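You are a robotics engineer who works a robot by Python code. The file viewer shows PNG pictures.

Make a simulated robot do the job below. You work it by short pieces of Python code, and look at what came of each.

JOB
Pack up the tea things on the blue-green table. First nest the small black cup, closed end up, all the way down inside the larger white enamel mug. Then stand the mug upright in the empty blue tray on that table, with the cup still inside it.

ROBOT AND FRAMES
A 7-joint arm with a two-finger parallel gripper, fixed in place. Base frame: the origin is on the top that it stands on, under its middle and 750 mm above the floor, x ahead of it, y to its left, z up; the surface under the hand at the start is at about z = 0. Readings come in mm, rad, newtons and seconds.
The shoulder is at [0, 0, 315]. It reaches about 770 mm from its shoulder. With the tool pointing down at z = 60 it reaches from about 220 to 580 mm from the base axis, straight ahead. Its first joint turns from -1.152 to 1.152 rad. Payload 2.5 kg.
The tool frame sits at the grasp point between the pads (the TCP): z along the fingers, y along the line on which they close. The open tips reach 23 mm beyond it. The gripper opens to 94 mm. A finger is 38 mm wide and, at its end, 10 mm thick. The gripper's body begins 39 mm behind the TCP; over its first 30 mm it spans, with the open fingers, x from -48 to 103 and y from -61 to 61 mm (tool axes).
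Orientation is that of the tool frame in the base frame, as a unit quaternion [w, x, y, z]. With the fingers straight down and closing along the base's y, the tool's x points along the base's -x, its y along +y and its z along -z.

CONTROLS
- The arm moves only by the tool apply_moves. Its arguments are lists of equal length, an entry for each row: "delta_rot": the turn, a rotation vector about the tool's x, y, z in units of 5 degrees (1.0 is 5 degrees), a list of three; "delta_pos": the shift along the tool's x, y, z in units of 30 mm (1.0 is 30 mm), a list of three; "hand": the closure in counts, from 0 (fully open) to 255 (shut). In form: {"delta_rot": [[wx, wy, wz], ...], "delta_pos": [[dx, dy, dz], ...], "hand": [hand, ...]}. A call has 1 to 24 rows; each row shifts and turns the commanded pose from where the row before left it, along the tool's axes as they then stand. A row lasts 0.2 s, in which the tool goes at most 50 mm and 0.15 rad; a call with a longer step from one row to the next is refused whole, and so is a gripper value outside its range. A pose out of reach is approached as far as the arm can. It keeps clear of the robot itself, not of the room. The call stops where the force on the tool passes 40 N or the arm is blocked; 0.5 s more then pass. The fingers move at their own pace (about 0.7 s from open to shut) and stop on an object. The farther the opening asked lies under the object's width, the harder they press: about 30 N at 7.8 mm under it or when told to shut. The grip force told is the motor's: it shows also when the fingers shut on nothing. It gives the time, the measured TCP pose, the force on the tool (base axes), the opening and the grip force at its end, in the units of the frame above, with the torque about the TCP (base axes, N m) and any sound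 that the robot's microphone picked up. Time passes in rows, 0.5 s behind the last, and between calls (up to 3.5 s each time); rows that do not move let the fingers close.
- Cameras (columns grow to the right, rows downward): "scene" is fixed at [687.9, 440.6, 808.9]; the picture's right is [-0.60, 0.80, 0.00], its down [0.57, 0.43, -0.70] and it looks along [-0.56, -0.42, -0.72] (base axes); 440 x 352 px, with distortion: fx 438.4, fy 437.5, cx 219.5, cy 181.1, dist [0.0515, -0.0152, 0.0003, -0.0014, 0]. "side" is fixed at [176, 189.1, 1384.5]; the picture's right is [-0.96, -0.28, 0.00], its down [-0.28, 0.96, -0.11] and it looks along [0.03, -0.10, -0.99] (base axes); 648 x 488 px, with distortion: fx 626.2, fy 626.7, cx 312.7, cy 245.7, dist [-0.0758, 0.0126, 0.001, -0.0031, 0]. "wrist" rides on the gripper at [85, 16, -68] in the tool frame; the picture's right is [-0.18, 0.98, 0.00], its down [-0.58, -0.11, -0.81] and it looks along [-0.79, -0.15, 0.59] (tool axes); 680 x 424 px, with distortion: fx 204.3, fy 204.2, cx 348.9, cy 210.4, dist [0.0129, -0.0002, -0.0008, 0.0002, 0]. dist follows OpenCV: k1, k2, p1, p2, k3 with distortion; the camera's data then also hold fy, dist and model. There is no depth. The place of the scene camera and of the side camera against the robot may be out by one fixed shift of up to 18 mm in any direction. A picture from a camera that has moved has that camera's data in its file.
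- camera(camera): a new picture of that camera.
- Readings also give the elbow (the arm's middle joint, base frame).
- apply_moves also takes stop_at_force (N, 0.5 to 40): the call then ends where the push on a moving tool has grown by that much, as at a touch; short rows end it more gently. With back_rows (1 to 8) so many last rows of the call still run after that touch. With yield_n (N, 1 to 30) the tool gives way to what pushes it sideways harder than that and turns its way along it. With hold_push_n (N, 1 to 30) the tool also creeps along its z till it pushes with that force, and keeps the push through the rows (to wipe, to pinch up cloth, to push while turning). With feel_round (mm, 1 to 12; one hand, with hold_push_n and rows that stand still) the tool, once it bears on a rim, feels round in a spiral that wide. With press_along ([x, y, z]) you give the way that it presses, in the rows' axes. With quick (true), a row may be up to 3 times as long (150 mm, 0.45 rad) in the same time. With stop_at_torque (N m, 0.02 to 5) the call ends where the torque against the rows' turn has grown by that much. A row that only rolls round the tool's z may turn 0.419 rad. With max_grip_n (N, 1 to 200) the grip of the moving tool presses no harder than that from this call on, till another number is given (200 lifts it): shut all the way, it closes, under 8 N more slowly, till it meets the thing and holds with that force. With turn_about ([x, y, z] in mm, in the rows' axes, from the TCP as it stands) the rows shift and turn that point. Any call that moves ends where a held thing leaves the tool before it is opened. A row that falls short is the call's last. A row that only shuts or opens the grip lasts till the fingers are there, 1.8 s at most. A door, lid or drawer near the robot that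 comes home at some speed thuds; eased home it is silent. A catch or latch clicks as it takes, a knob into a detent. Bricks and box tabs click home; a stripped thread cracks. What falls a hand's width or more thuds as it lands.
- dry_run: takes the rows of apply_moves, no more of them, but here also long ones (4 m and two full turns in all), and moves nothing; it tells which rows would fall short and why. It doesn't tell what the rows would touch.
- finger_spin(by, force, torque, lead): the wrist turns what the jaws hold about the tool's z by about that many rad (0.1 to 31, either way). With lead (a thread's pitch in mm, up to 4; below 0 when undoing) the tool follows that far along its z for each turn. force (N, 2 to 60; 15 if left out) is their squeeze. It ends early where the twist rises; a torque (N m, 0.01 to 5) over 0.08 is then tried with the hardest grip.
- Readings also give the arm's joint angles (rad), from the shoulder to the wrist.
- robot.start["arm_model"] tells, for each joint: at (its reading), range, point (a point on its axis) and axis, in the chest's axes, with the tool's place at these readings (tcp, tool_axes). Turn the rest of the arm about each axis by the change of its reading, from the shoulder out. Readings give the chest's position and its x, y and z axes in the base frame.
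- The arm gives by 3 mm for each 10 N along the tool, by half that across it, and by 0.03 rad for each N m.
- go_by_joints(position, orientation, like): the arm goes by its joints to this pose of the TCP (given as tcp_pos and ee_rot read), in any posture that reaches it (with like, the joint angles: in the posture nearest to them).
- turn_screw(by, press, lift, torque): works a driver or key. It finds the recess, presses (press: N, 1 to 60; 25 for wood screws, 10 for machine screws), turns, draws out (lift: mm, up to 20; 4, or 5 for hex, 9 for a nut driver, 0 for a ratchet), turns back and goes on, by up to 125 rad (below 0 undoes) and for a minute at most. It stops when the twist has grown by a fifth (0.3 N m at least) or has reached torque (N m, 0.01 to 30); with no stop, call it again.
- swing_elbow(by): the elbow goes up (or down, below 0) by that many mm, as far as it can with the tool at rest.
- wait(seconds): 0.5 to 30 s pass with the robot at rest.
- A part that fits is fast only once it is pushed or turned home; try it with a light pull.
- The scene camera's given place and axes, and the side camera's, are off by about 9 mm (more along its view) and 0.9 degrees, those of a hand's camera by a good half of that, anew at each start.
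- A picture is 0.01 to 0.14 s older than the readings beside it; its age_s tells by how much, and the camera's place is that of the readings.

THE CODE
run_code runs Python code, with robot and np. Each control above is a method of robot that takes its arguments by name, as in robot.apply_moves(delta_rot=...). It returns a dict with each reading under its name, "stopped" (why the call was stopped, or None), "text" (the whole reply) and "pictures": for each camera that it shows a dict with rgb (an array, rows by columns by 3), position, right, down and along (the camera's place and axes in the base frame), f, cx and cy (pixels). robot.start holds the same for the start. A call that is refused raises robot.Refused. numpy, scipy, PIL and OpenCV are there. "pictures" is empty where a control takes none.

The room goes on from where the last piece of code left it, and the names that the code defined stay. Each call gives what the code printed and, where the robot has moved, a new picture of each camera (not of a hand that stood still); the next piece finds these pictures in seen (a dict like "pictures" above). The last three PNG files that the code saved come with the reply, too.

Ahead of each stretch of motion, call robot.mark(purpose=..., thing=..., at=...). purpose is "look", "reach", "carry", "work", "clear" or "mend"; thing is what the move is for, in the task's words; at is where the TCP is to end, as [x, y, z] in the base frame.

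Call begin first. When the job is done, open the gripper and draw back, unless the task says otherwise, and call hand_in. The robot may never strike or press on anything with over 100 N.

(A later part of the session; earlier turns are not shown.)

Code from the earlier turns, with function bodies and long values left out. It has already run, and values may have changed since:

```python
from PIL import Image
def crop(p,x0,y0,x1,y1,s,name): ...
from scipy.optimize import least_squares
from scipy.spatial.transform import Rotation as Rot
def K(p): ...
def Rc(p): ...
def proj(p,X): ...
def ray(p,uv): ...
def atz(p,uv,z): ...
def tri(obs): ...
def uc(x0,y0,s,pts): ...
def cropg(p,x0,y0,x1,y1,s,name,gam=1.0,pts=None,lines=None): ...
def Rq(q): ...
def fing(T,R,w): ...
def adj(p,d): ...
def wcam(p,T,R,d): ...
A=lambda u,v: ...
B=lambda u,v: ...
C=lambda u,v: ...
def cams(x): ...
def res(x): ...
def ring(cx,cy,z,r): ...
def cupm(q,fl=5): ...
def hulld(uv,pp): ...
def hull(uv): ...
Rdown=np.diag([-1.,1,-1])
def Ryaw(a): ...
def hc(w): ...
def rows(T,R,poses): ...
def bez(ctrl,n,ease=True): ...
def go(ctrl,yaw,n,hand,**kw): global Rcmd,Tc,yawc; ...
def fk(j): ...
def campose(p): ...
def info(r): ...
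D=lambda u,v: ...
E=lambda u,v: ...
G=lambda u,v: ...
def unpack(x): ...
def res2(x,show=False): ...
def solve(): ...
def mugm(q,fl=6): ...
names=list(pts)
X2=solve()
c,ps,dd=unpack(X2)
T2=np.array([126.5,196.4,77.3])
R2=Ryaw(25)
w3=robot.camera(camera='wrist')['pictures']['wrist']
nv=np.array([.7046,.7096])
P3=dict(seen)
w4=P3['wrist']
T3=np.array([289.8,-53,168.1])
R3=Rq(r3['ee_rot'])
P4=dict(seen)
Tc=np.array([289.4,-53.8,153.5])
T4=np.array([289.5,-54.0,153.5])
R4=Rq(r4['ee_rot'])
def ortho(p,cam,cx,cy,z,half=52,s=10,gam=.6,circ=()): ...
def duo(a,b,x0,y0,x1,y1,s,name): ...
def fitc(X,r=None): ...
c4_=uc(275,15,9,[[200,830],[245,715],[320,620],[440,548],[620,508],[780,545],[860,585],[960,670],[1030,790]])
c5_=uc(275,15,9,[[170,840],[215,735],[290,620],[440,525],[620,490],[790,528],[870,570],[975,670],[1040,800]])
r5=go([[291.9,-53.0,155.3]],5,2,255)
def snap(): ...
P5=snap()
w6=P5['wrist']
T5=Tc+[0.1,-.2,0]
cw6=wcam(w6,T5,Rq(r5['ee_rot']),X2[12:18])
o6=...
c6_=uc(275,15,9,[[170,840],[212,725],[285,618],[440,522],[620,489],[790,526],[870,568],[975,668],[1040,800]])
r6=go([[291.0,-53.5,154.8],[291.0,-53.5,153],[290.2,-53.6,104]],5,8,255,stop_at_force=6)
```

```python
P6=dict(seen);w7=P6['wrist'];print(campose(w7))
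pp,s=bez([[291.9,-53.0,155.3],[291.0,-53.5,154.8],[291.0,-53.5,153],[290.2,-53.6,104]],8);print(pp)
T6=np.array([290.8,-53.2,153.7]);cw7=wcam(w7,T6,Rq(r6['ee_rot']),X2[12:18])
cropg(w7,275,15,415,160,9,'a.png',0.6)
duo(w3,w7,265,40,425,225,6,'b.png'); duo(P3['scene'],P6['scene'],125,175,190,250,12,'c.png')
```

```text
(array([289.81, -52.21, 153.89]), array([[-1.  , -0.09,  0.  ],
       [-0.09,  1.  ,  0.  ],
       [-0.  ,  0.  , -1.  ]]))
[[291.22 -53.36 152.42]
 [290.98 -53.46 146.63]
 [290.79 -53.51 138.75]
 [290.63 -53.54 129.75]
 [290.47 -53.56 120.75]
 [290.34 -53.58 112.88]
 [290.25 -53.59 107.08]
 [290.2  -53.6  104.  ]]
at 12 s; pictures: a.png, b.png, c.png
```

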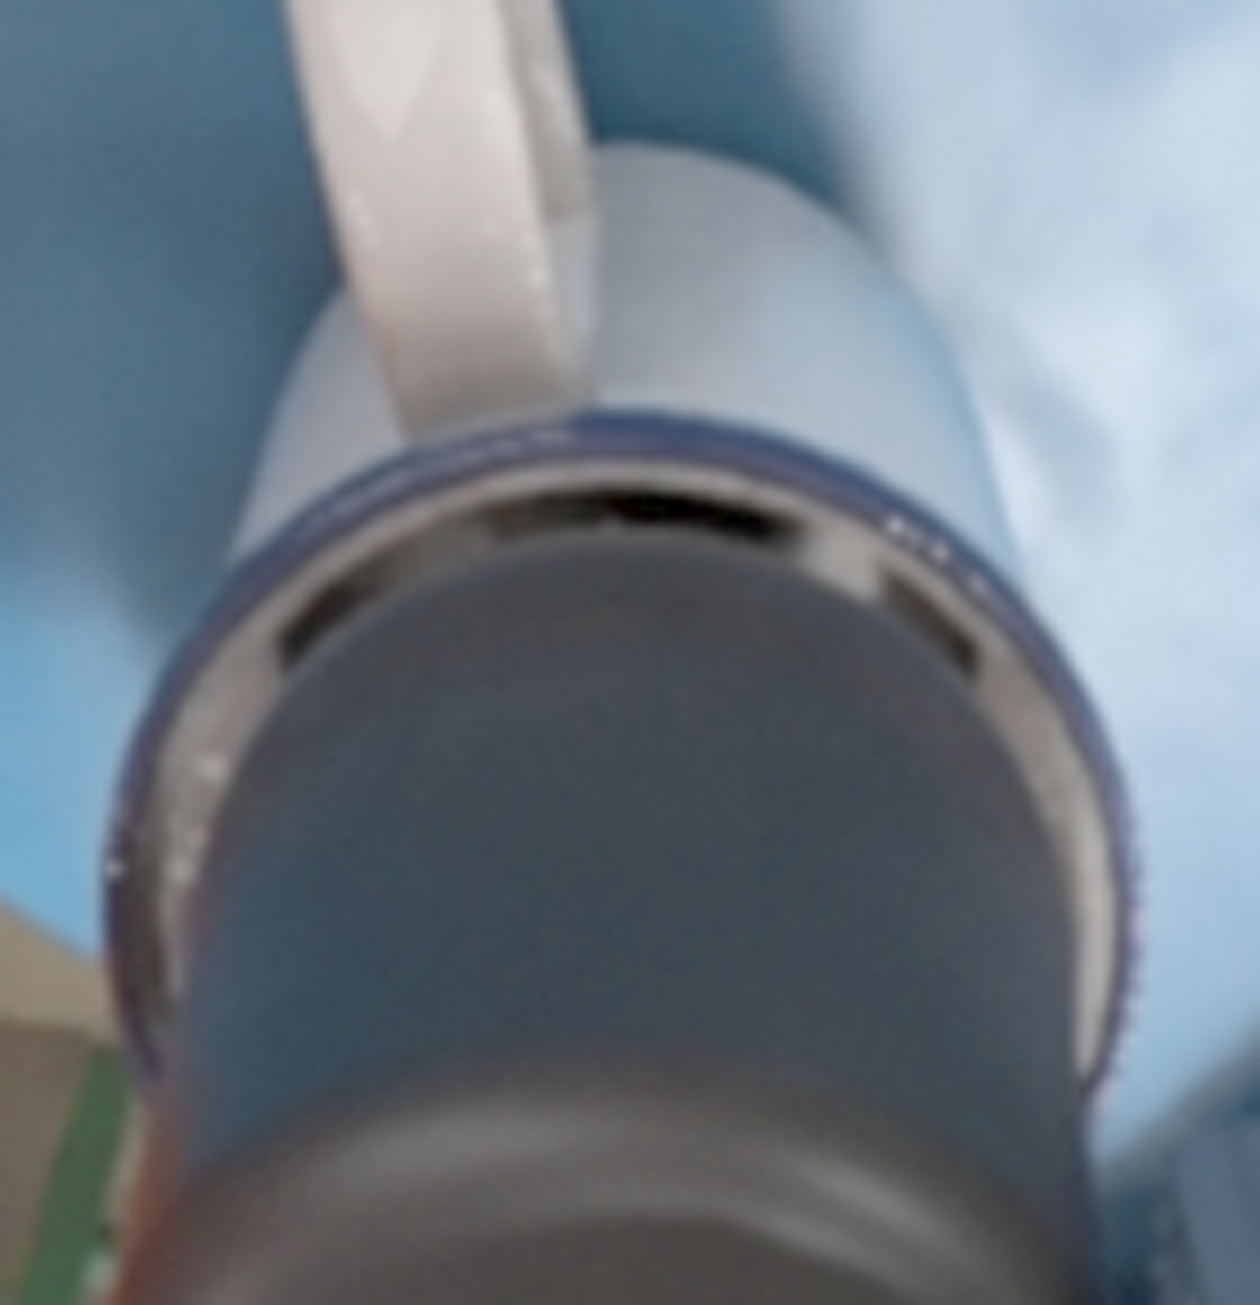

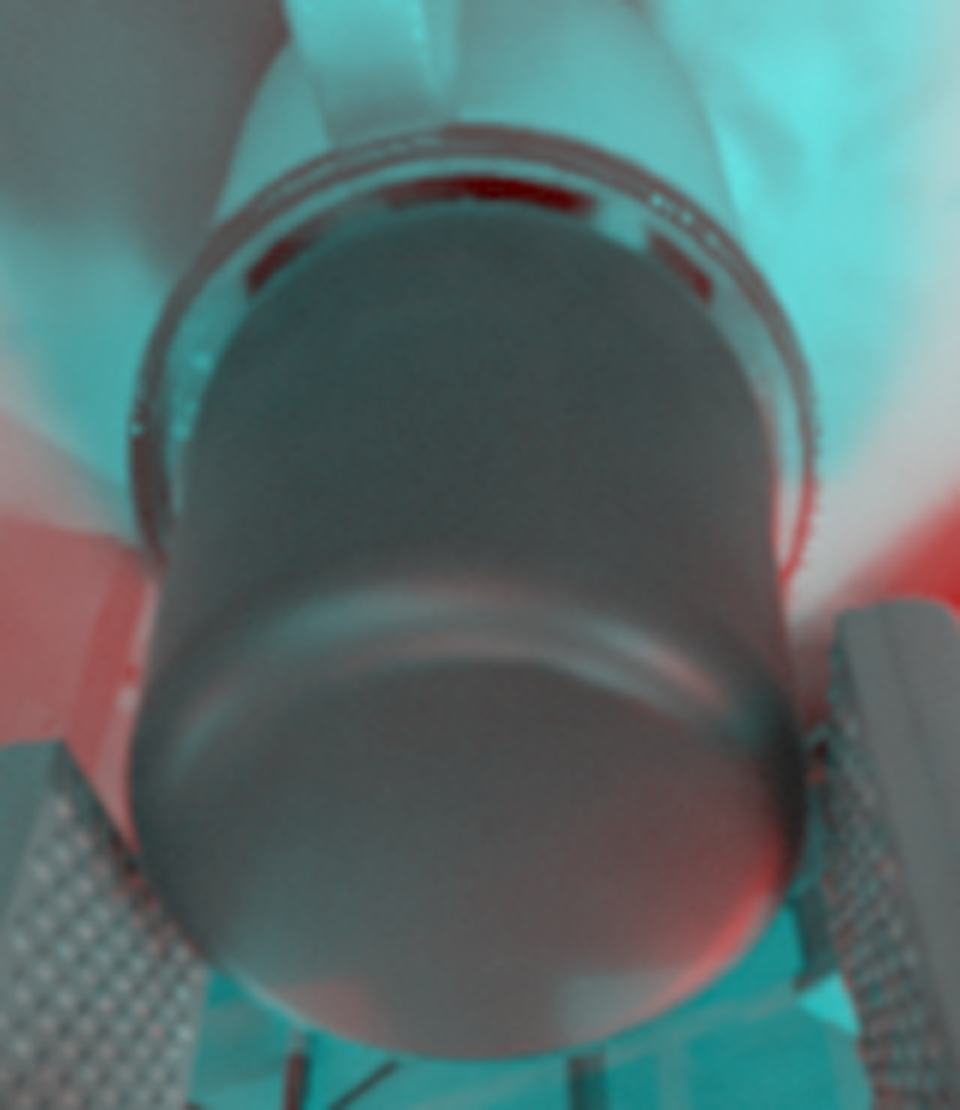

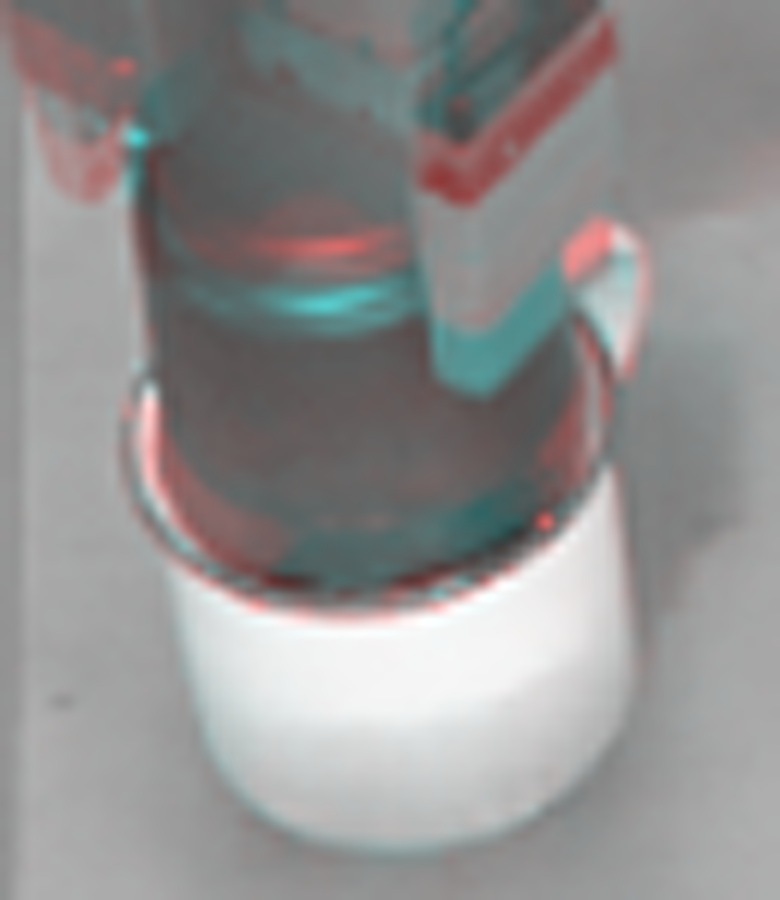

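```python
o7=uc(275,15,9,[[135,1070],[102,930],[112,800],[165,660],[232,560],[408,442],[630,408],[810,440],[1020,590],[1105,725],[1145,900],[1125,1050]])
c7_=uc(275,15,9,[[190,890],[222,785],[290,675],[440,570],[630,531],[800,565],[880,605],[980,700],[1050,830]])
for n,cam,o,z,rr in(('mug',cw7,o7,77.5,44.2),('cup',cw7,c7_,75,37.3),('cup',cw7,c7_,76.5,37.3)):
    X=atz(cam,o,z);print(n,fitc(X),fitc(X,rr))
ct=wcam(w7,np.zeros(3),np.eye(3),X2[12:18])
def mouth(q):
    X=ring(0,0,77.3-18,37.3)@Rot.from_euler('y',q[0],degrees=True).as_matrix().T
    return X+[0,q[1],18+q[2]]
for n,ee,T,R in(('w4',c4_,T3,R3),('w5',c5_,T4,R4),('w6',c6_,T5,R4),('w7',c7_,T6,R4)):
    f=least_squares(lambda q:np.r_[hulld(proj(ct,mouth(q)),ee),q[2]/2],[0,0,0]);print(n,f.x,T+R@mouth(f.x)[:89].mean(0),np.abs(f.fun).max().round(2))
```

```text
mug (array([290.57, -53.54,  44.18]), np.float64(0.27)) (array([290.6 , -53.54,  40.  ]), np.float64(0.27))
cup (array([293.12, -53.4 ,  38.42]), np.float64(0.15)) (array([291.71, -53.38,  40.  ]), np.float64(0.68))
cup (array([292.21, -53.28,  38.03]), np.float64(0.15)) (array([291.28, -53.27,  40.  ]), np.float64(0.48))
w4 [ 0.59 -0.56  0.54] [289.39 -53.45  90.26] 0.49
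w5 [ 2.67 -0.66 -0.4 ] [286.95 -54.6   76.65] 0.8
w6 [ 2.95 -0.76 -0.47] [289.17 -53.92  78.54] 0.45
w7 [-0.02 -0.13 -1.17] [290.98 -53.02  77.57] 0.58
at 12 s; pictures: none, as the robot has not moved
```

```python
Tc=np.array([291.15,-53.42,153.7]);Rcmd=Ryaw(5)
LM=76.3;M0=Tc+Rcmd@[0,0,LM]
def mp(M,a):
    R=Rot.from_euler('z',5,degrees=True).as_matrix()@Rot.from_euler('y',a,degrees=True).as_matrix()@Rdown
    return (np.array(M)-R@[0,0,LM],R)
def run(poses,hand,**kw):
    global Tc,Rcmd
    h=hand if isinstance(hand,list) else [hand]*len(poses)
    r=robot.apply_moves(**rows(Tc,Rcmd,poses),hand=h,**kw);Tc,Rcmd=np.array(poses[-1][0],float),poses[-1][1];print(r['text']);info(r);return r
robot.mark(purpose='mend',thing='small black cup, edge first into the mug',at=[283,-54,150])
seq=[((.2,0,.8),-1.3),((.3,0,.8),-2.7),((0,-.1,.4),-4),((-1.2,-.3,0),-4),((-2.4,-.5,-.5),-4),((-2.8,-.5,-2),-4),((-3,-.5,-3.7),-4)]
r7=run([mp(M0+d,a) for d,a in seq],255,stop_at_force=5)
P7=snap();w8=P7['wrist'];cropg(w8,275,15,415,160,9,'a.png',0.6);duo(w7,w8,265,40,425,225,6,'b.png'); duo(P6['scene'],P7['scene'],125,175,190,250,12,'c.png')
```

```text
time: 13.9
tcp_pos: [283.9, -54.5, 149.8]
ee_rot: [0.033, -0.044, 0.998, 0.003]
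wrist_force: [0.9, 0.0, -0.7]
torque: [0.03, 0.0, -0.03]
width: 72.5
gripper_force: 14.2
joint angles: [0.197, 0.368, -0.007, 2.365, 0.075, 0.346, -0.363]
elbow: [133.1, -22.5, 586.3]
joints allow a turn about the tool's z of: [4.363, -3.665]
chest position: [-0.1, 1.1, 314.5]
chest axes: [[1.0, 0.0, 0.0], [0.0, 1.0, 0.0], [0.0, 0.0, 1.0]]
cmd [282.85 -54.38 149.81] fk [283.49 -54.44 150.  ] [0.2  0.16 0.15]
at 14 s; pictures: scene, wrist, side, a.png, b.png, c.png
```

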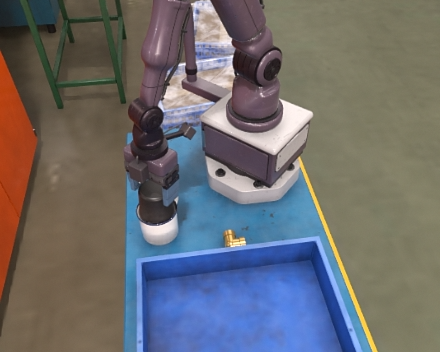

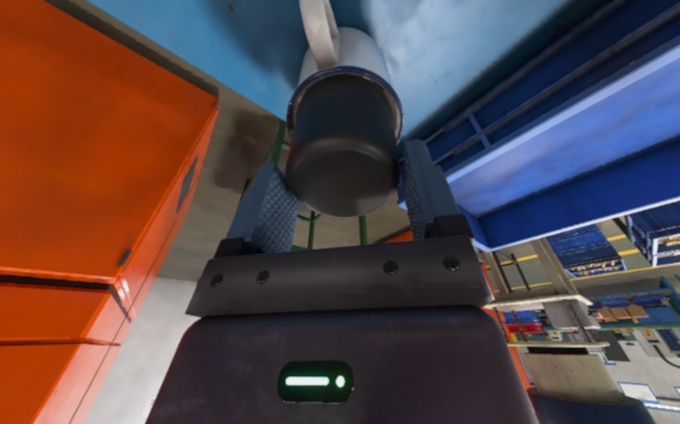

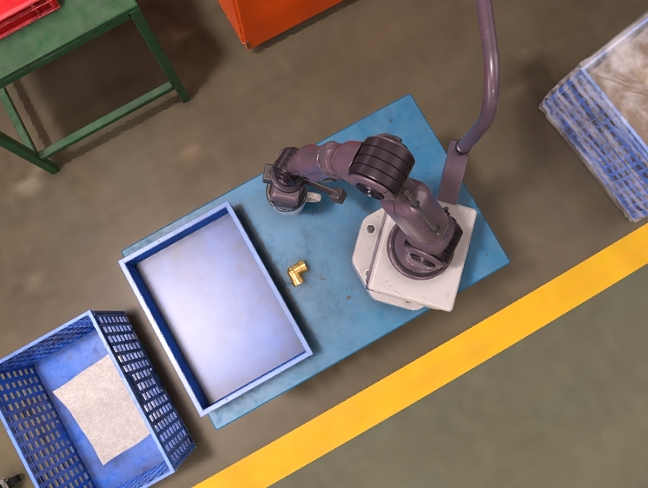

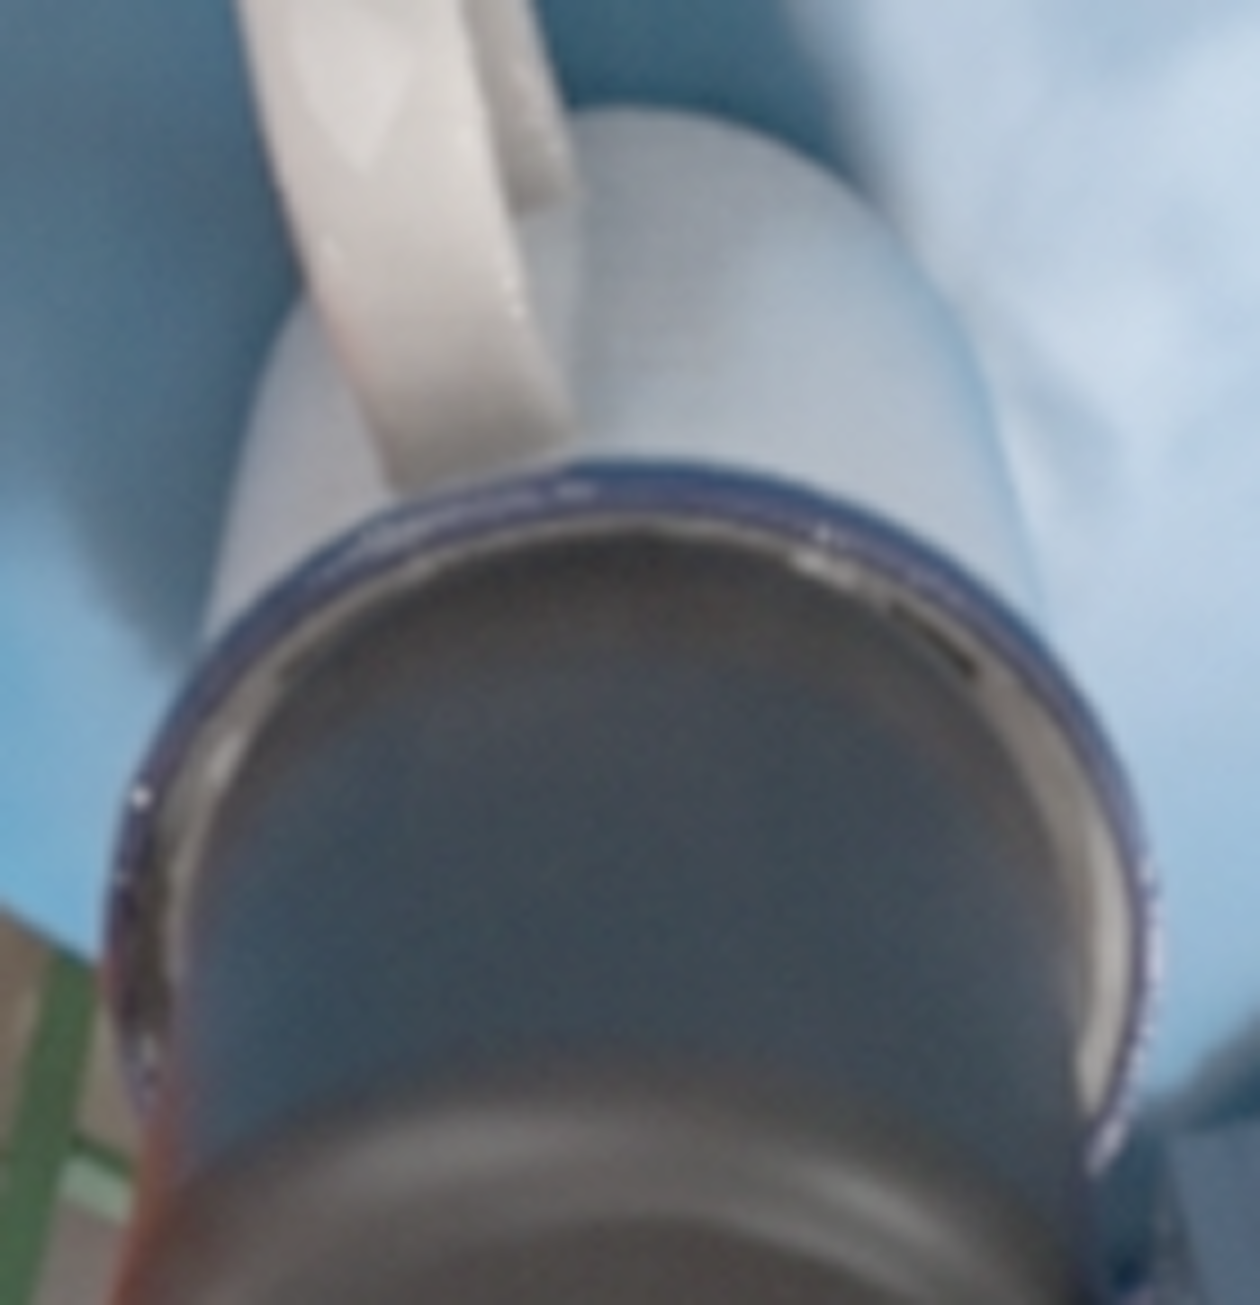

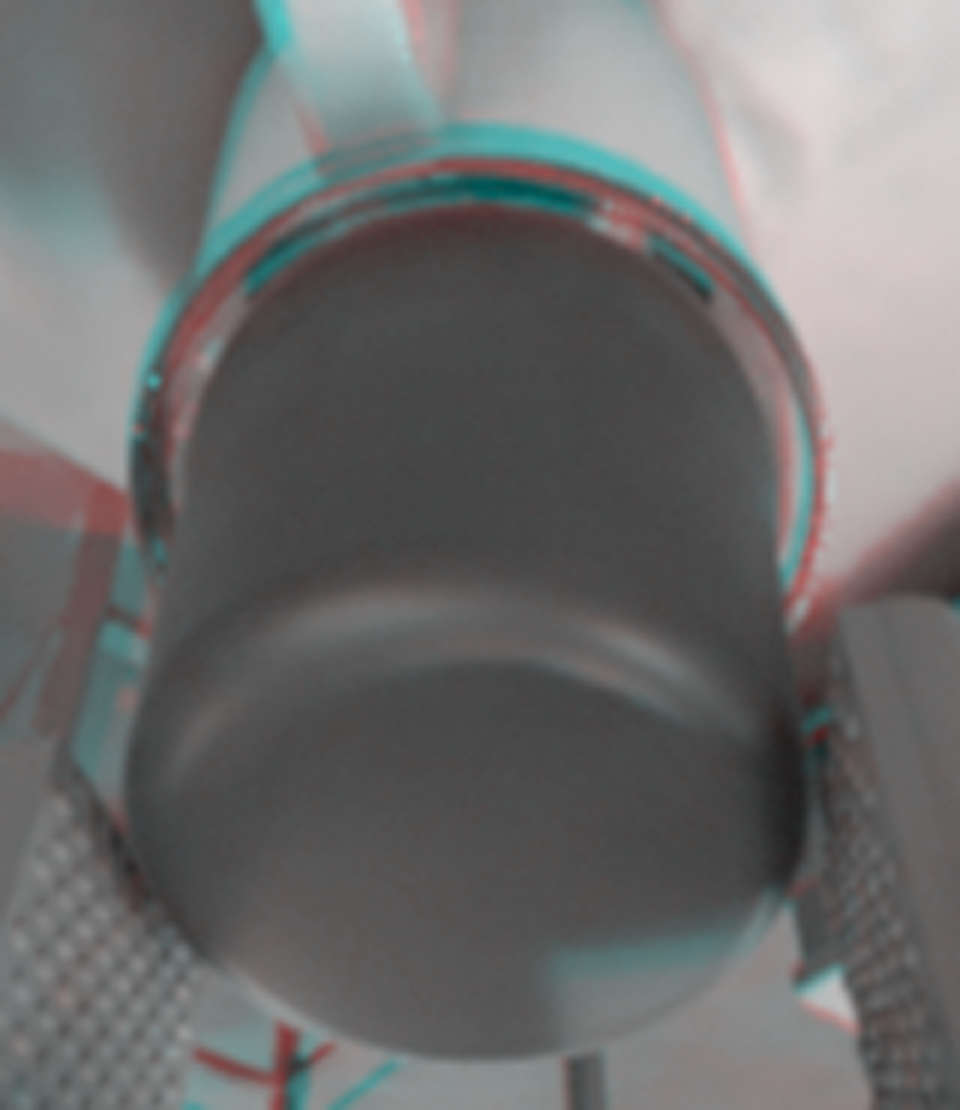

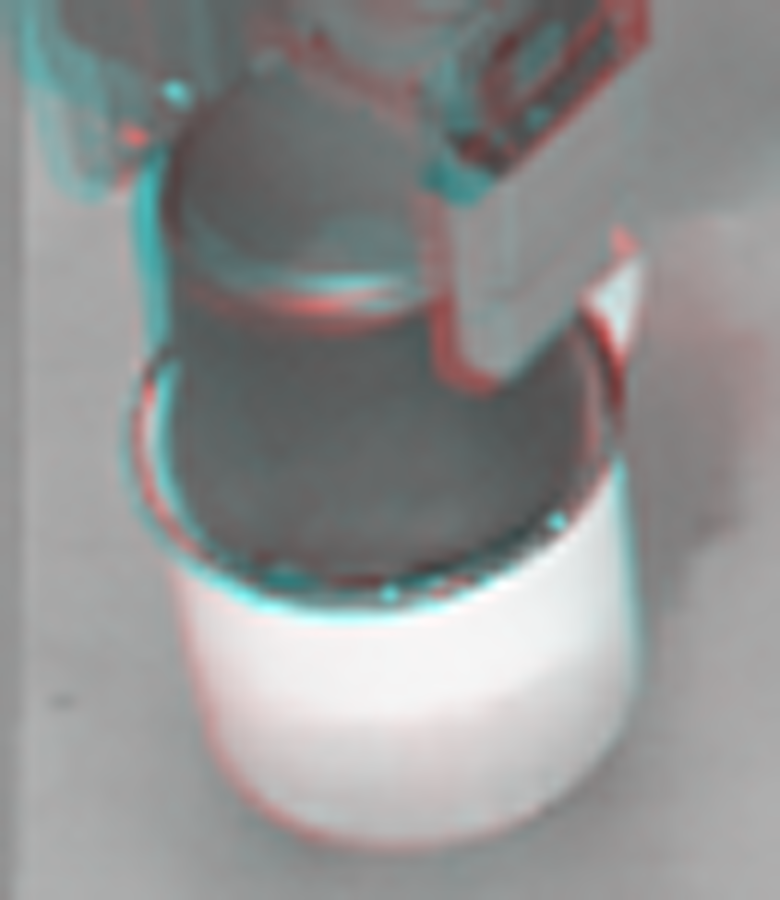

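```python
robot.mark(purpose='carry',thing='small black cup, down into the white enamel mug',at=[288,-54,103])
seq=[((-3,-.5,-5),-2.8),((-3,-.5,-7),-1.5),((-3,-.5,-10),-.5),((-3,-.5,-15),0),((-3,-.5,-25),0),((-3,-.5,-35),0),((-3,-.5,-44),0),((-3,-.5,-48.5),0),((-3,-.5,-50.7),0)]
r8=run([mp(M0+d,a) for d,a in seq],255,stop_at_force=5)
```

```text
time: 16.6
tcp_pos: [289.6, -53.1, 104.2]
ee_rot: [0.0, -0.045, 0.999, 0.0]
wrist_force: [0.2, 0.2, -1.1]
torque: [0.0, 0.02, -0.02]
width: 72.5
gripper_force: 14.1
joint angles: [0.161, 0.562, -0.024, 2.297, 0.052, 0.284, -0.321]
elbow: [181.5, -30.9, 552.5]
joints allow a turn about the tool's z of: [4.363, -3.84]
chest position: [-0.1, 1.1, 314.5]
chest axes: [[1.0, 0.0, 0.0], [0.0, 1.0, 0.0], [0.0, 0.0, 1.0]]
cmd [288.15 -53.92 103.  ] fk [288.   -52.96 102.81] [0.11 0.03 0.14]
at 17 s; pictures: scene, wrist, side
```

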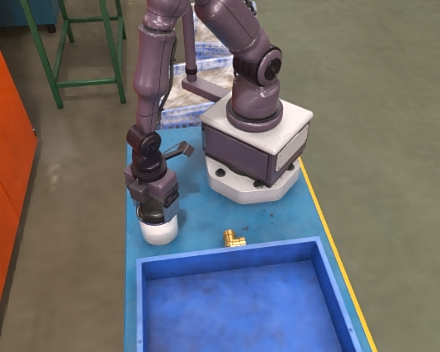

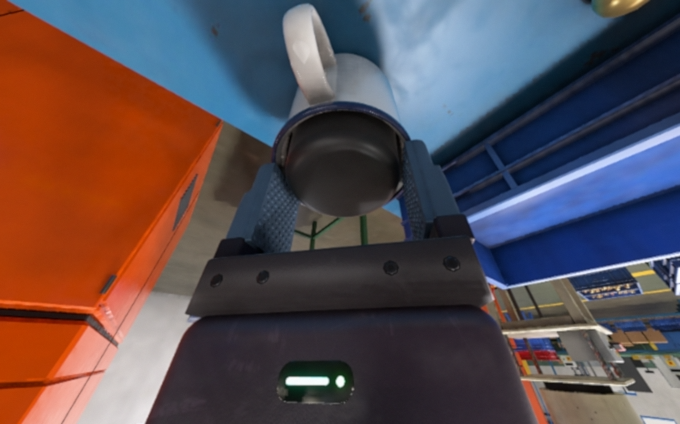

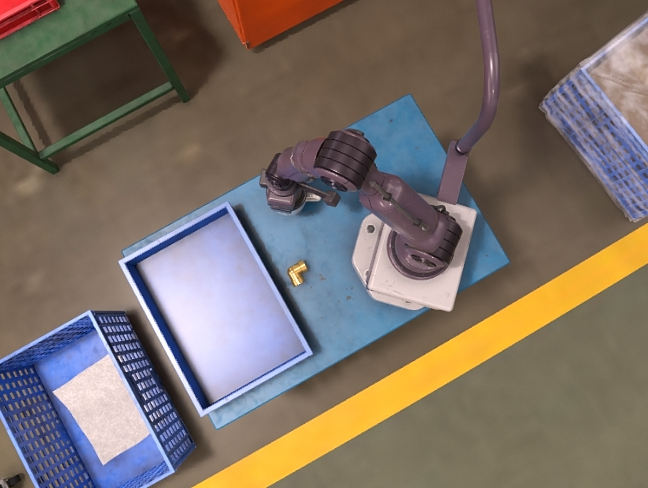

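```python
P8=dict(seen)
robot.mark(purpose='clear',thing='small black cup',at=[288,-54,103])
r9=robot.apply_moves(delta_pos=[[0,0,0]],delta_rot=[[0,0,0]],hand=[0]);print(r9['text'])
P9=snap();w9=P9['wrist'];print(campose(w9))
T9=np.array([288.4,-53.3,103.2]);R9=Rq(r9['ee_rot']);cw9=wcam(w9,T9,R9,X2[12:18])
cropg(w9,220,30,470,250,5,'a.png',0.6,lines=[proj(cw9,l) for l in fing(T9,R9,93.8)])
cropg(w9,265,85,425,235,8,'b.png',0.6)
cropg(P9['scene'],120,175,195,250,12,'c.png',0.6)
```

```text
time: 17.1
tcp_pos: [289.6, -53.1, 104.2]
ee_rot: [0.0, -0.045, 0.999, 0.0]
wrist_force: [-1.0, 0.3, -0.1]
mean force: [-0.16, 0.09, -0.07]
torque: [0.01, -0.01, -0.01]
width: 93.6
gripper_force: 0.1
joint angles: [0.161, 0.562, -0.024, 2.295, 0.052, 0.283, -0.321]
elbow: [181.5, -30.9, 552.5]
joints allow a turn about the tool's z of: [4.363, -3.84]
chest position: [-0.1, 1.1, 314.5]
chest axes: [[1.0, 0.0, 0.0], [0.0, 1.0, 0.0], [0.0, 0.0, 1.0]]
(array([288.47, -53.28, 103.55]), array([[-1.  , -0.09, -0.  ],
       [-0.09,  1.  , -0.  ],
       [ 0.  , -0.  , -1.  ]]))
at 17 s; pictures: scene, wrist, side, a.png, b.png, c.png
```

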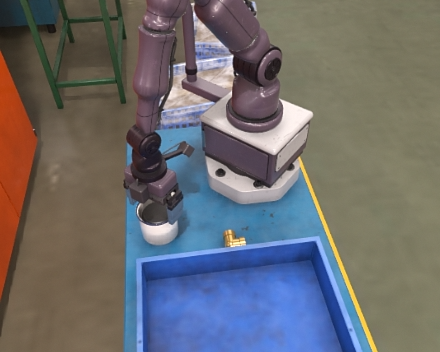

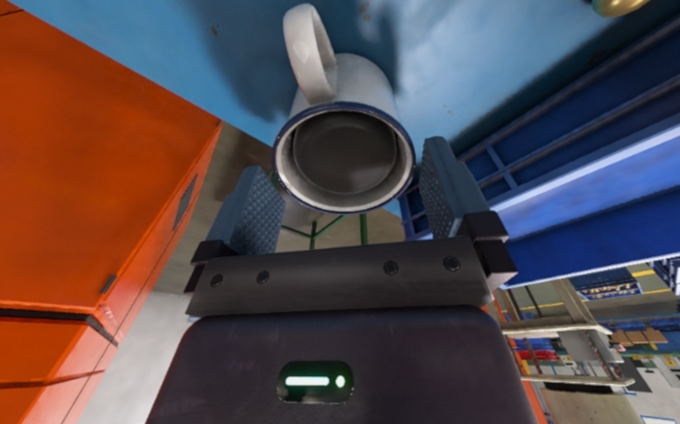

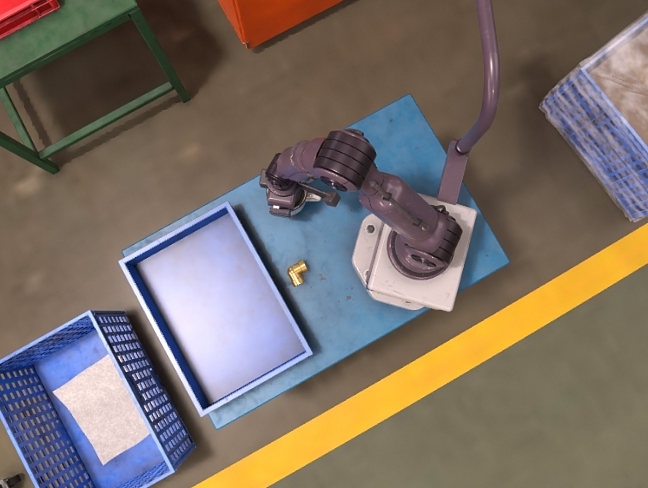

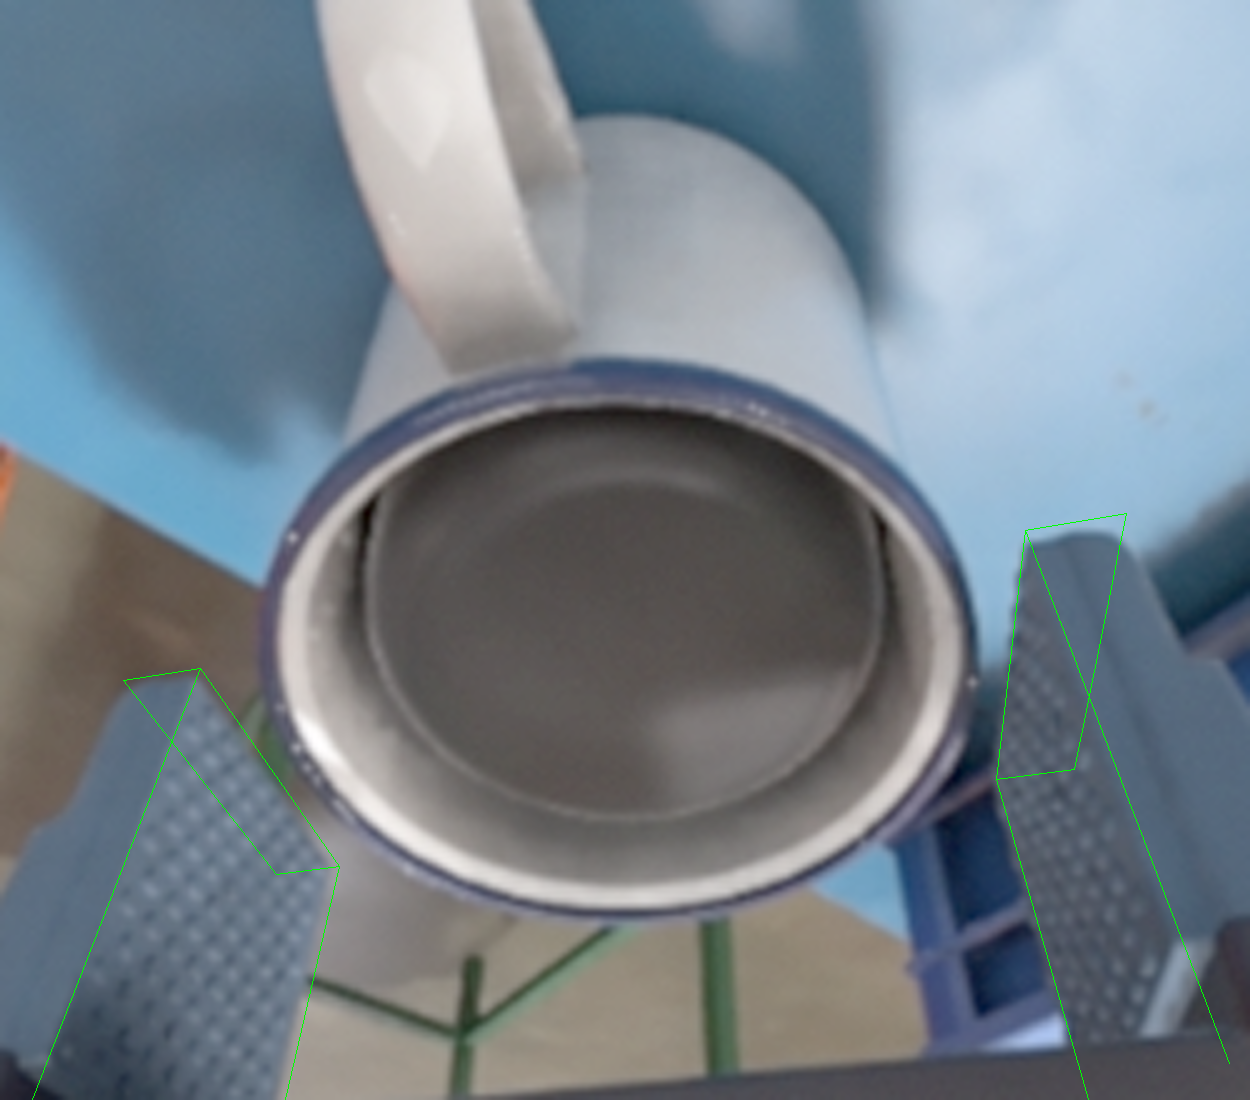

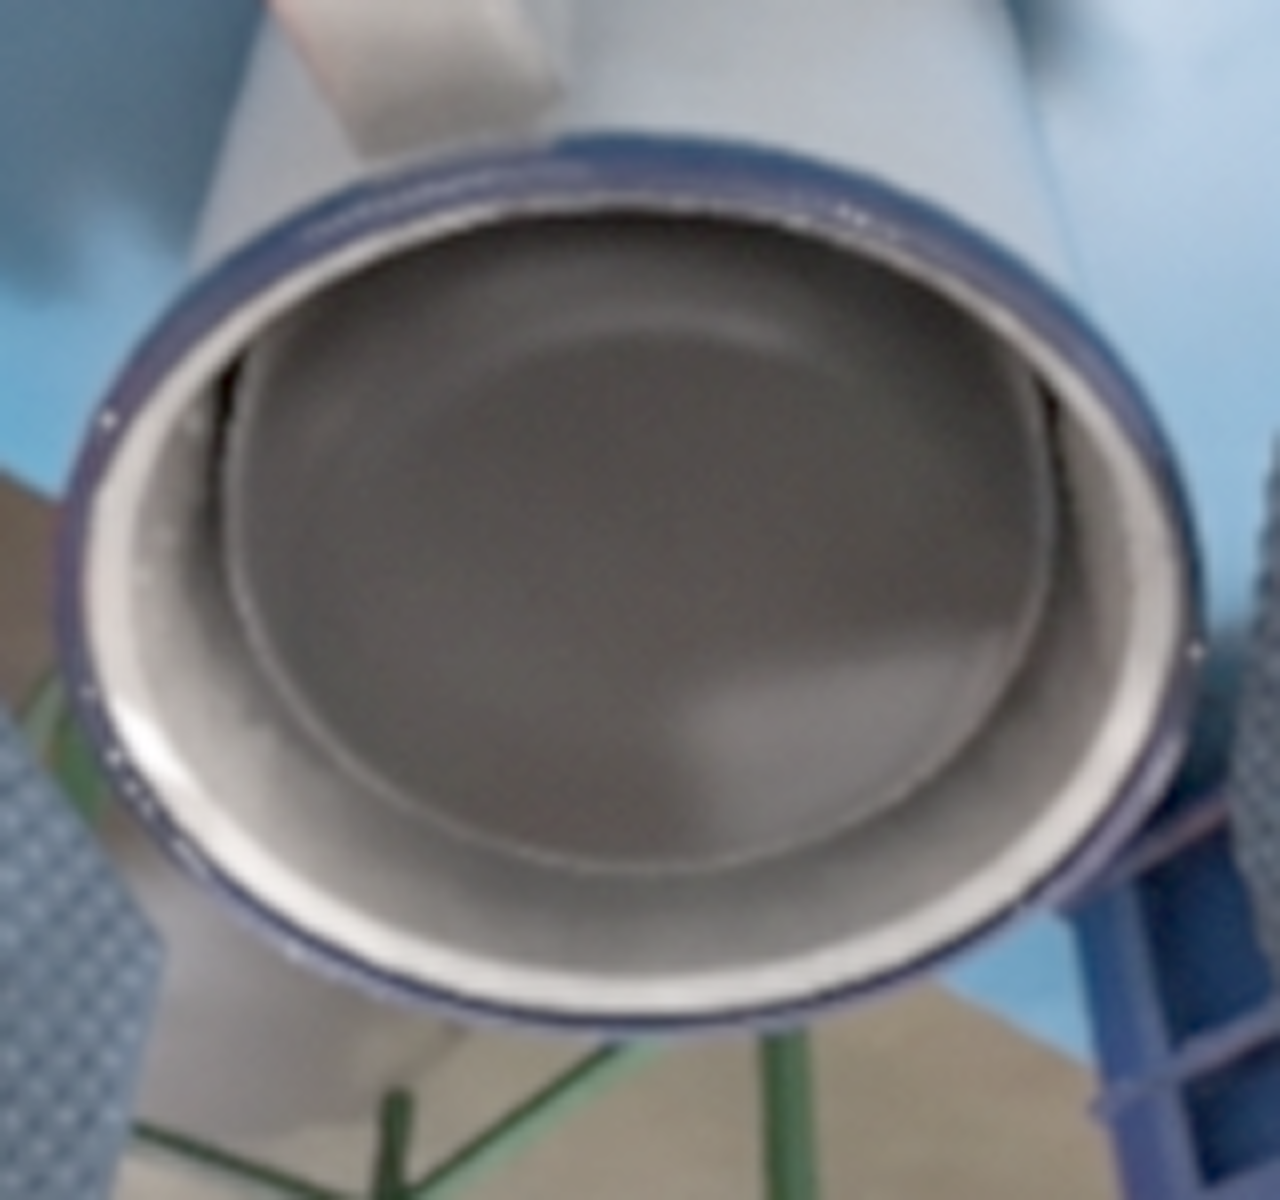

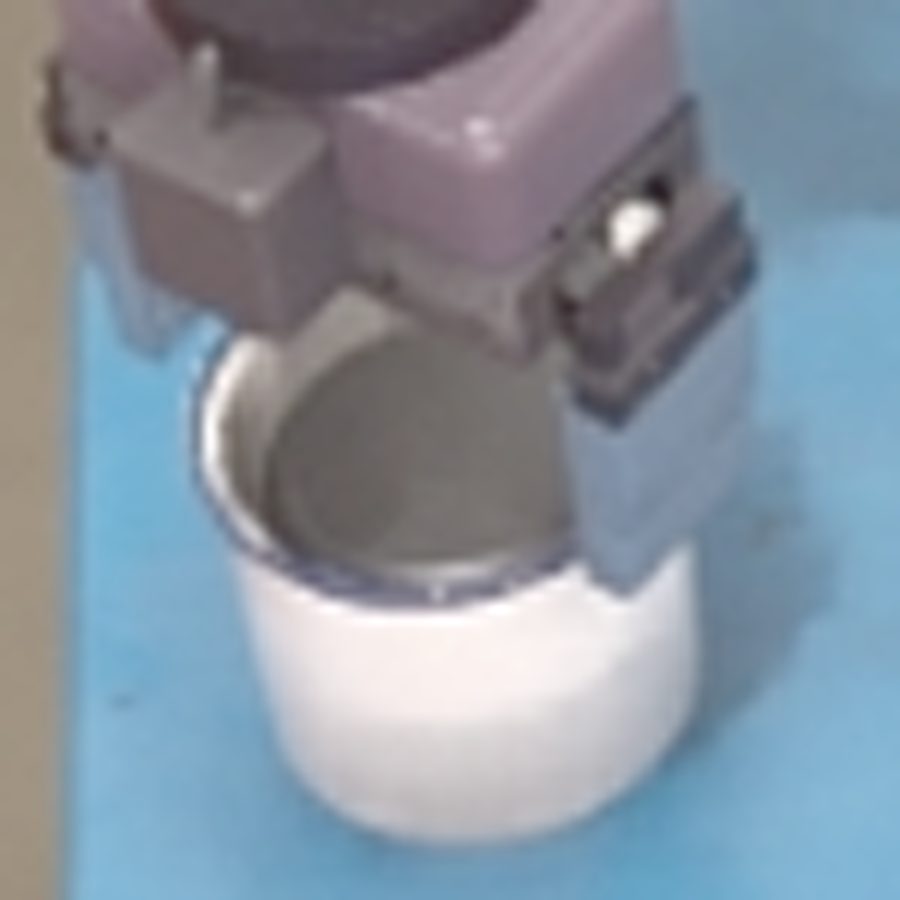

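```python
o9=uc(265,85,8,[[52,600],[85,420],[190,270],[360,168],[620,130],[860,165],[1075,290],[1180,450],[1208,620],[1170,780],[1030,915],[850,1000],[640,1032],[420,1010],[230,920],[100,770]])
print('mug',fitc(atz(cw9,o9,77.3)))
e9=uc(265,85,8,[[243,380],[222,510],[242,620],[310,735],[410,815],[530,862],[650,876],[780,853],[900,790],[995,690],[1045,590],[1055,490],[1035,390]])
e3=uc(220,55,5,[[350,490],[334,580],[350,655],[400,725],[480,777],[560,800],[630,806],[720,790],[810,750],[870,685],[896,610],[888,530]])
cw3=wcam(w3,T2,R2,X2[12:18])
f0=least_squares(lambda q:hulld(proj(cw3,cupm([q[0],q[1],q[2],37.3,q[3]],6)),e3).tolist()+[(q[0]-126.6)*3],[126.7,196,65,33.5]);print('on table',f0.x,np.abs(f0.fun).max())
f1=least_squares(lambda q:hulld(proj(cw9,cupm([q[0],q[1],f0.x[2],37.3,f0.x[3]],6)+[0,0,q[2]]),e9),[288,-53,3]);print('in mug',f1.x,np.abs(f1.fun).max())
mx=fitc(atz(cw9,o9,77.3))[0]
f2=least_squares(lambda q:hulld(proj(cw9,cupm([mx[0],q[0],f0.x[2],37.3,f0.x[3]],6)+[0,0,q[1]]),e9),[-53,3]);print('in mug, centred',f2.x,np.abs(f2.fun).max())
cor=np.array([X2[32+2*names.index(n):34+2*names.index(n)] for n in('c1','c2','c4','c3')]);print(cor,cor.mean(0))
print('tray floor',tri([(c['sd'],A(108,588)),(c['w0'],uc(180,120,4,[803,227]))]),tri([(c['sd'],A(388,428)),(c['w0'],uc(180,120,4,[440,35])),(c['sc'],B(189,803))]))
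```

```text
mug (array([289.4 , -53.88,  45.15]), np.float64(1.04))
on table [126.61 195.86  64.8   33.7 ] 0.3941804627710326
in mug [286.43 -53.01   6.36] 0.7709622759282411
in mug, centred [-53.31   4.28] 2.248976183055447
[[402.45   0.04]
 [143.37 259.84]
 [326.79 444.56]
 [588.57 185.55]] [365.29 222.5 ]
tray floor (array([568.96, 183.67,   6.56]), [array([ 0.2, -0.6]), array([ 0.6, -0.1])]) (array([403.97,  18.8 ,  11.78]), [array([-0.8,  1. ]), array([-1.8, -0.3]), array([-0. ,  0.3])])
at 17 s; pictures: none, as the robot has not moved
```

```python
for nm,cam,uv in(('sc',c['sc'],uc(120,170,7,[[215,352],[250,335],[295,328],[335,335]])),('w0',c['w0'],uc(135,20,9,[[420,310],[460,410],[520,490],[600,555]]))):
    print(nm,[(z,np.linalg.norm(atz(cam,uv,z)[:,:2]-X2[22:24],axis=1).mean().round(1)) for z in(0,3,6,9)])
robot.mark(purpose='reach',thing='white enamel mug',at=[288,-54,70])
yawc=5
r10=go([[288.0,-54.1,70]],5,6,0,stop_at_force=5);info(r10)
if not r10['stopped']:
    r11=robot.apply_moves(delta_pos=[[0,0,0]],delta_rot=[[0,0,0]],hand=[255],max_grip_n=24);print(r11['text'])
```

```text
sc [(0, np.float64(42.1)), (3, np.float64(39.8)), (6, np.float64(37.5)), (9, np.float64(35.2))]
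w0 [(0, np.float64(41.1)), (3, np.float64(39.0)), (6, np.float64(37.0)), (9, np.float64(35.0))]
time: 19.0
tcp_pos: [287.8, -51.6, 69.4]
ee_rot: [0.0, -0.045, 0.999, 0.001]
wrist_force: [0.0, 0.5, -1.0]
torque: [-0.02, 0.0, 0.0]
width: 93.6
gripper_force: 0.1
joint angles: [0.171, 0.682, -0.014, 2.272, 0.054, 0.185, -0.325]
elbow: [207.3, -34.1, 530.7]
joints allow a turn about the tool's z of: [4.363, -3.84]
chest position: [-0.1, 1.1, 314.5]
chest axes: [[1.0, 0.0, 0.0], [0.0, 1.0, 0.0], [0.0, 0.0, 1.0]]
cmd [288.  -54.1  70. ] fk [288.78 -53.52  69.99] [ 0.04 -0.17  0.16]
time: 19.7
tcp_pos: [288.0, -51.6, 69.4]
ee_rot: [0.001, -0.046, 0.999, 0.0]
wrist_force: [0.7, 1.3, 0.6]
mean force: [-0.14, 0.2, 0.03]
torque: [-0.05, 0.03, 0.02]
width: 86.0
gripper_force: 22.3
joint angles: [0.169, 0.682, -0.014, 2.272, 0.054, 0.185, -0.325]
elbow: [207.3, -34.1, 530.7]
joints allow a turn about the tool's z of: [4.363, -3.84]
chest position: [-0.1, 1.1, 314.5]
chest axes: [[1.0, 0.0, 0.0], [0.0, 1.0, 0.0], [0.0, 0.0, 1.0]]
at 20 s; pictures: scene, wrist, side
```

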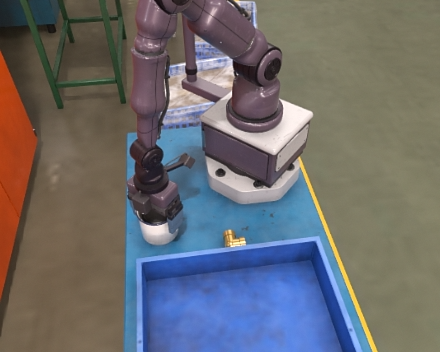

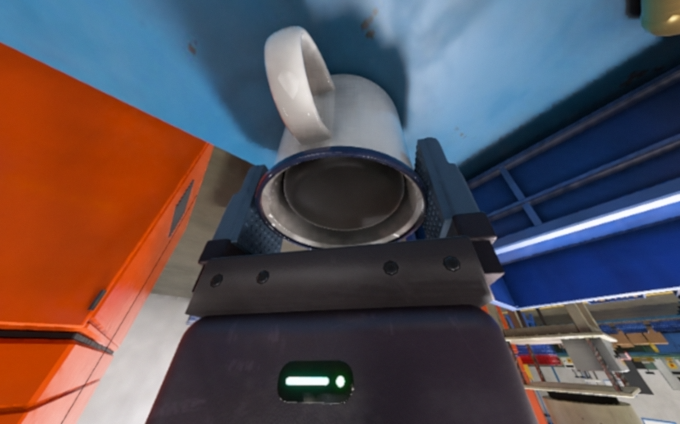

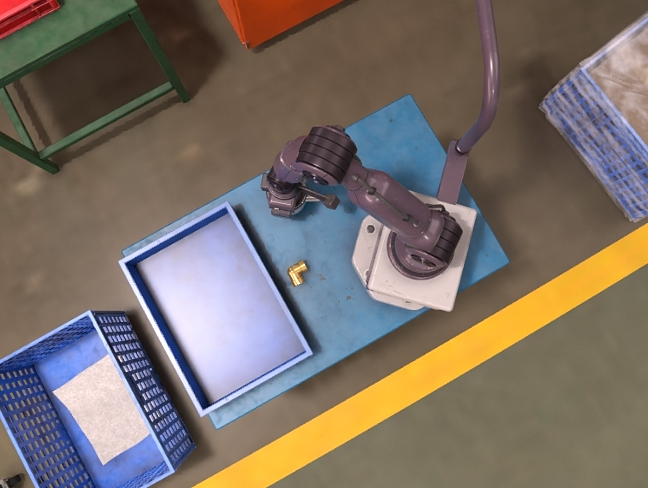

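```python
P10=dict(seen)
ctrl=[[288,-54,190],[290,-45,215],[363,212,235],[365,220,190],[365,220,90]]
pp,s=bez([Tc]+ctrl,60,False);d=pp[:,:2]@nv-289
m_=(d>-60)&(d<85);print('lowest mug bottom near wall',pp[m_,2].min()-70,'top',pp[:,2].max())
assert pp[m_,2].min()-70>92
robot.mark(purpose='carry',thing='white enamel mug with the cup, to the blue tray',at=[365,220,75])
r12=go(ctrl,15,20,255);info(r12)
P11=snap();duo(P10['wrist'],P11['wrist'],220,10,470,260,4,'a.png')
```

```text
lowest mug bottom near wall 119.8120213551602 top 205.18138272789488
time: 21.8
tcp_pos: [304.1, -0.4, 185.8]
ee_rot: [-0.001, -0.07, 0.998, -0.001]
wrist_force: [-0.8, 0.7, 0.6]
torque: [-0.05, -0.02, -0.02]
width: 56.9
gripper_force: 0.0
joint angles: [-0.019, 0.307, -0.023, 2.253, 0.005, 0.583, -0.147]
elbow: [116.1, 3.7, 591.9]
joints allow a turn about the tool's z of: [4.014, -3.84]
chest position: [-0.1, 1.1, 314.5]
chest axes: [[1.0, 0.0, 0.0], [0.0, 1.0, 0.0], [0.0, 0.0, 1.0]]
stopped in row 8: the held thing left the tool; the commanded pose is now the measured one
cmd [365. 220.  90.] fk [304.22  -1.25 186.06] [-0.24  0.06 -6.98]
at 23 s; pictures: scene, wrist, side, a.png
```

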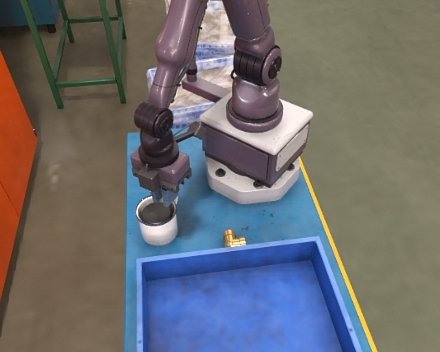

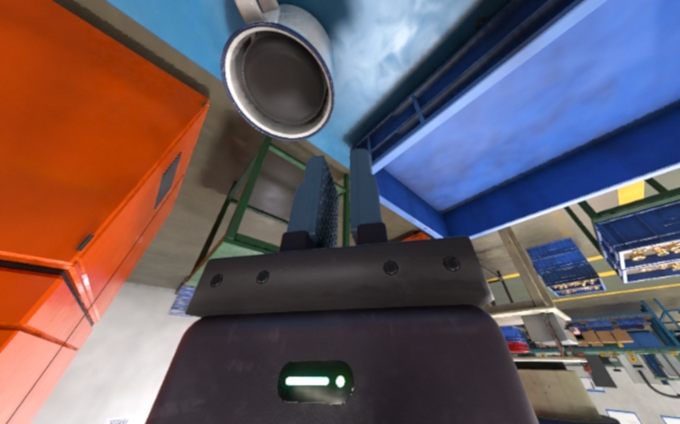

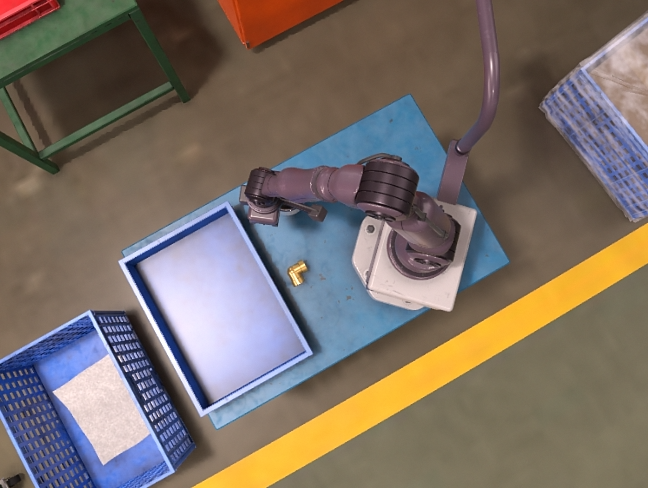

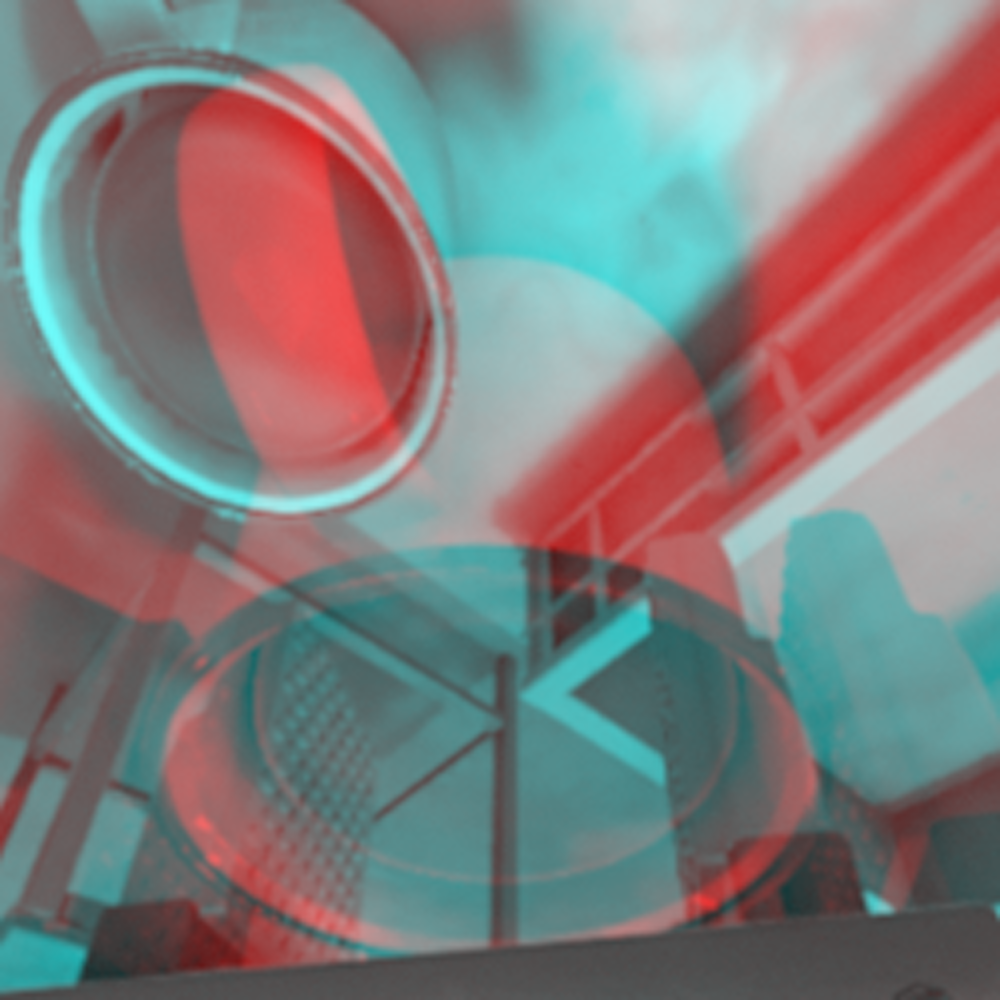

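```python
P12=dict(seen);w12=P12['wrist'];print(campose(w12))
Tc=np.array([304.2,-1.0,185.9]);yawc=8.0;Rcmd=Ryaw(8.0)
cw12=wcam(w12,Tc,Rq(r12['ee_rot']),X2[12:18])
cropg(w12,205,0,355,150,8,'a.png',0.7)
duo(P9['scene'],P12['scene'],125,175,190,250,12,'b.png')
cropg(P10['wrist'],210,100,480,270,5,'c.png',0.6)
```

```text
(array([303.88,  -0.19, 185.5 ]), array([[-0.99, -0.14, -0.  ],
       [-0.14,  0.99, -0.  ],
       [ 0.  , -0.  , -1.  ]]))
at 23 s; pictures: a.png, b.png, c.png
```

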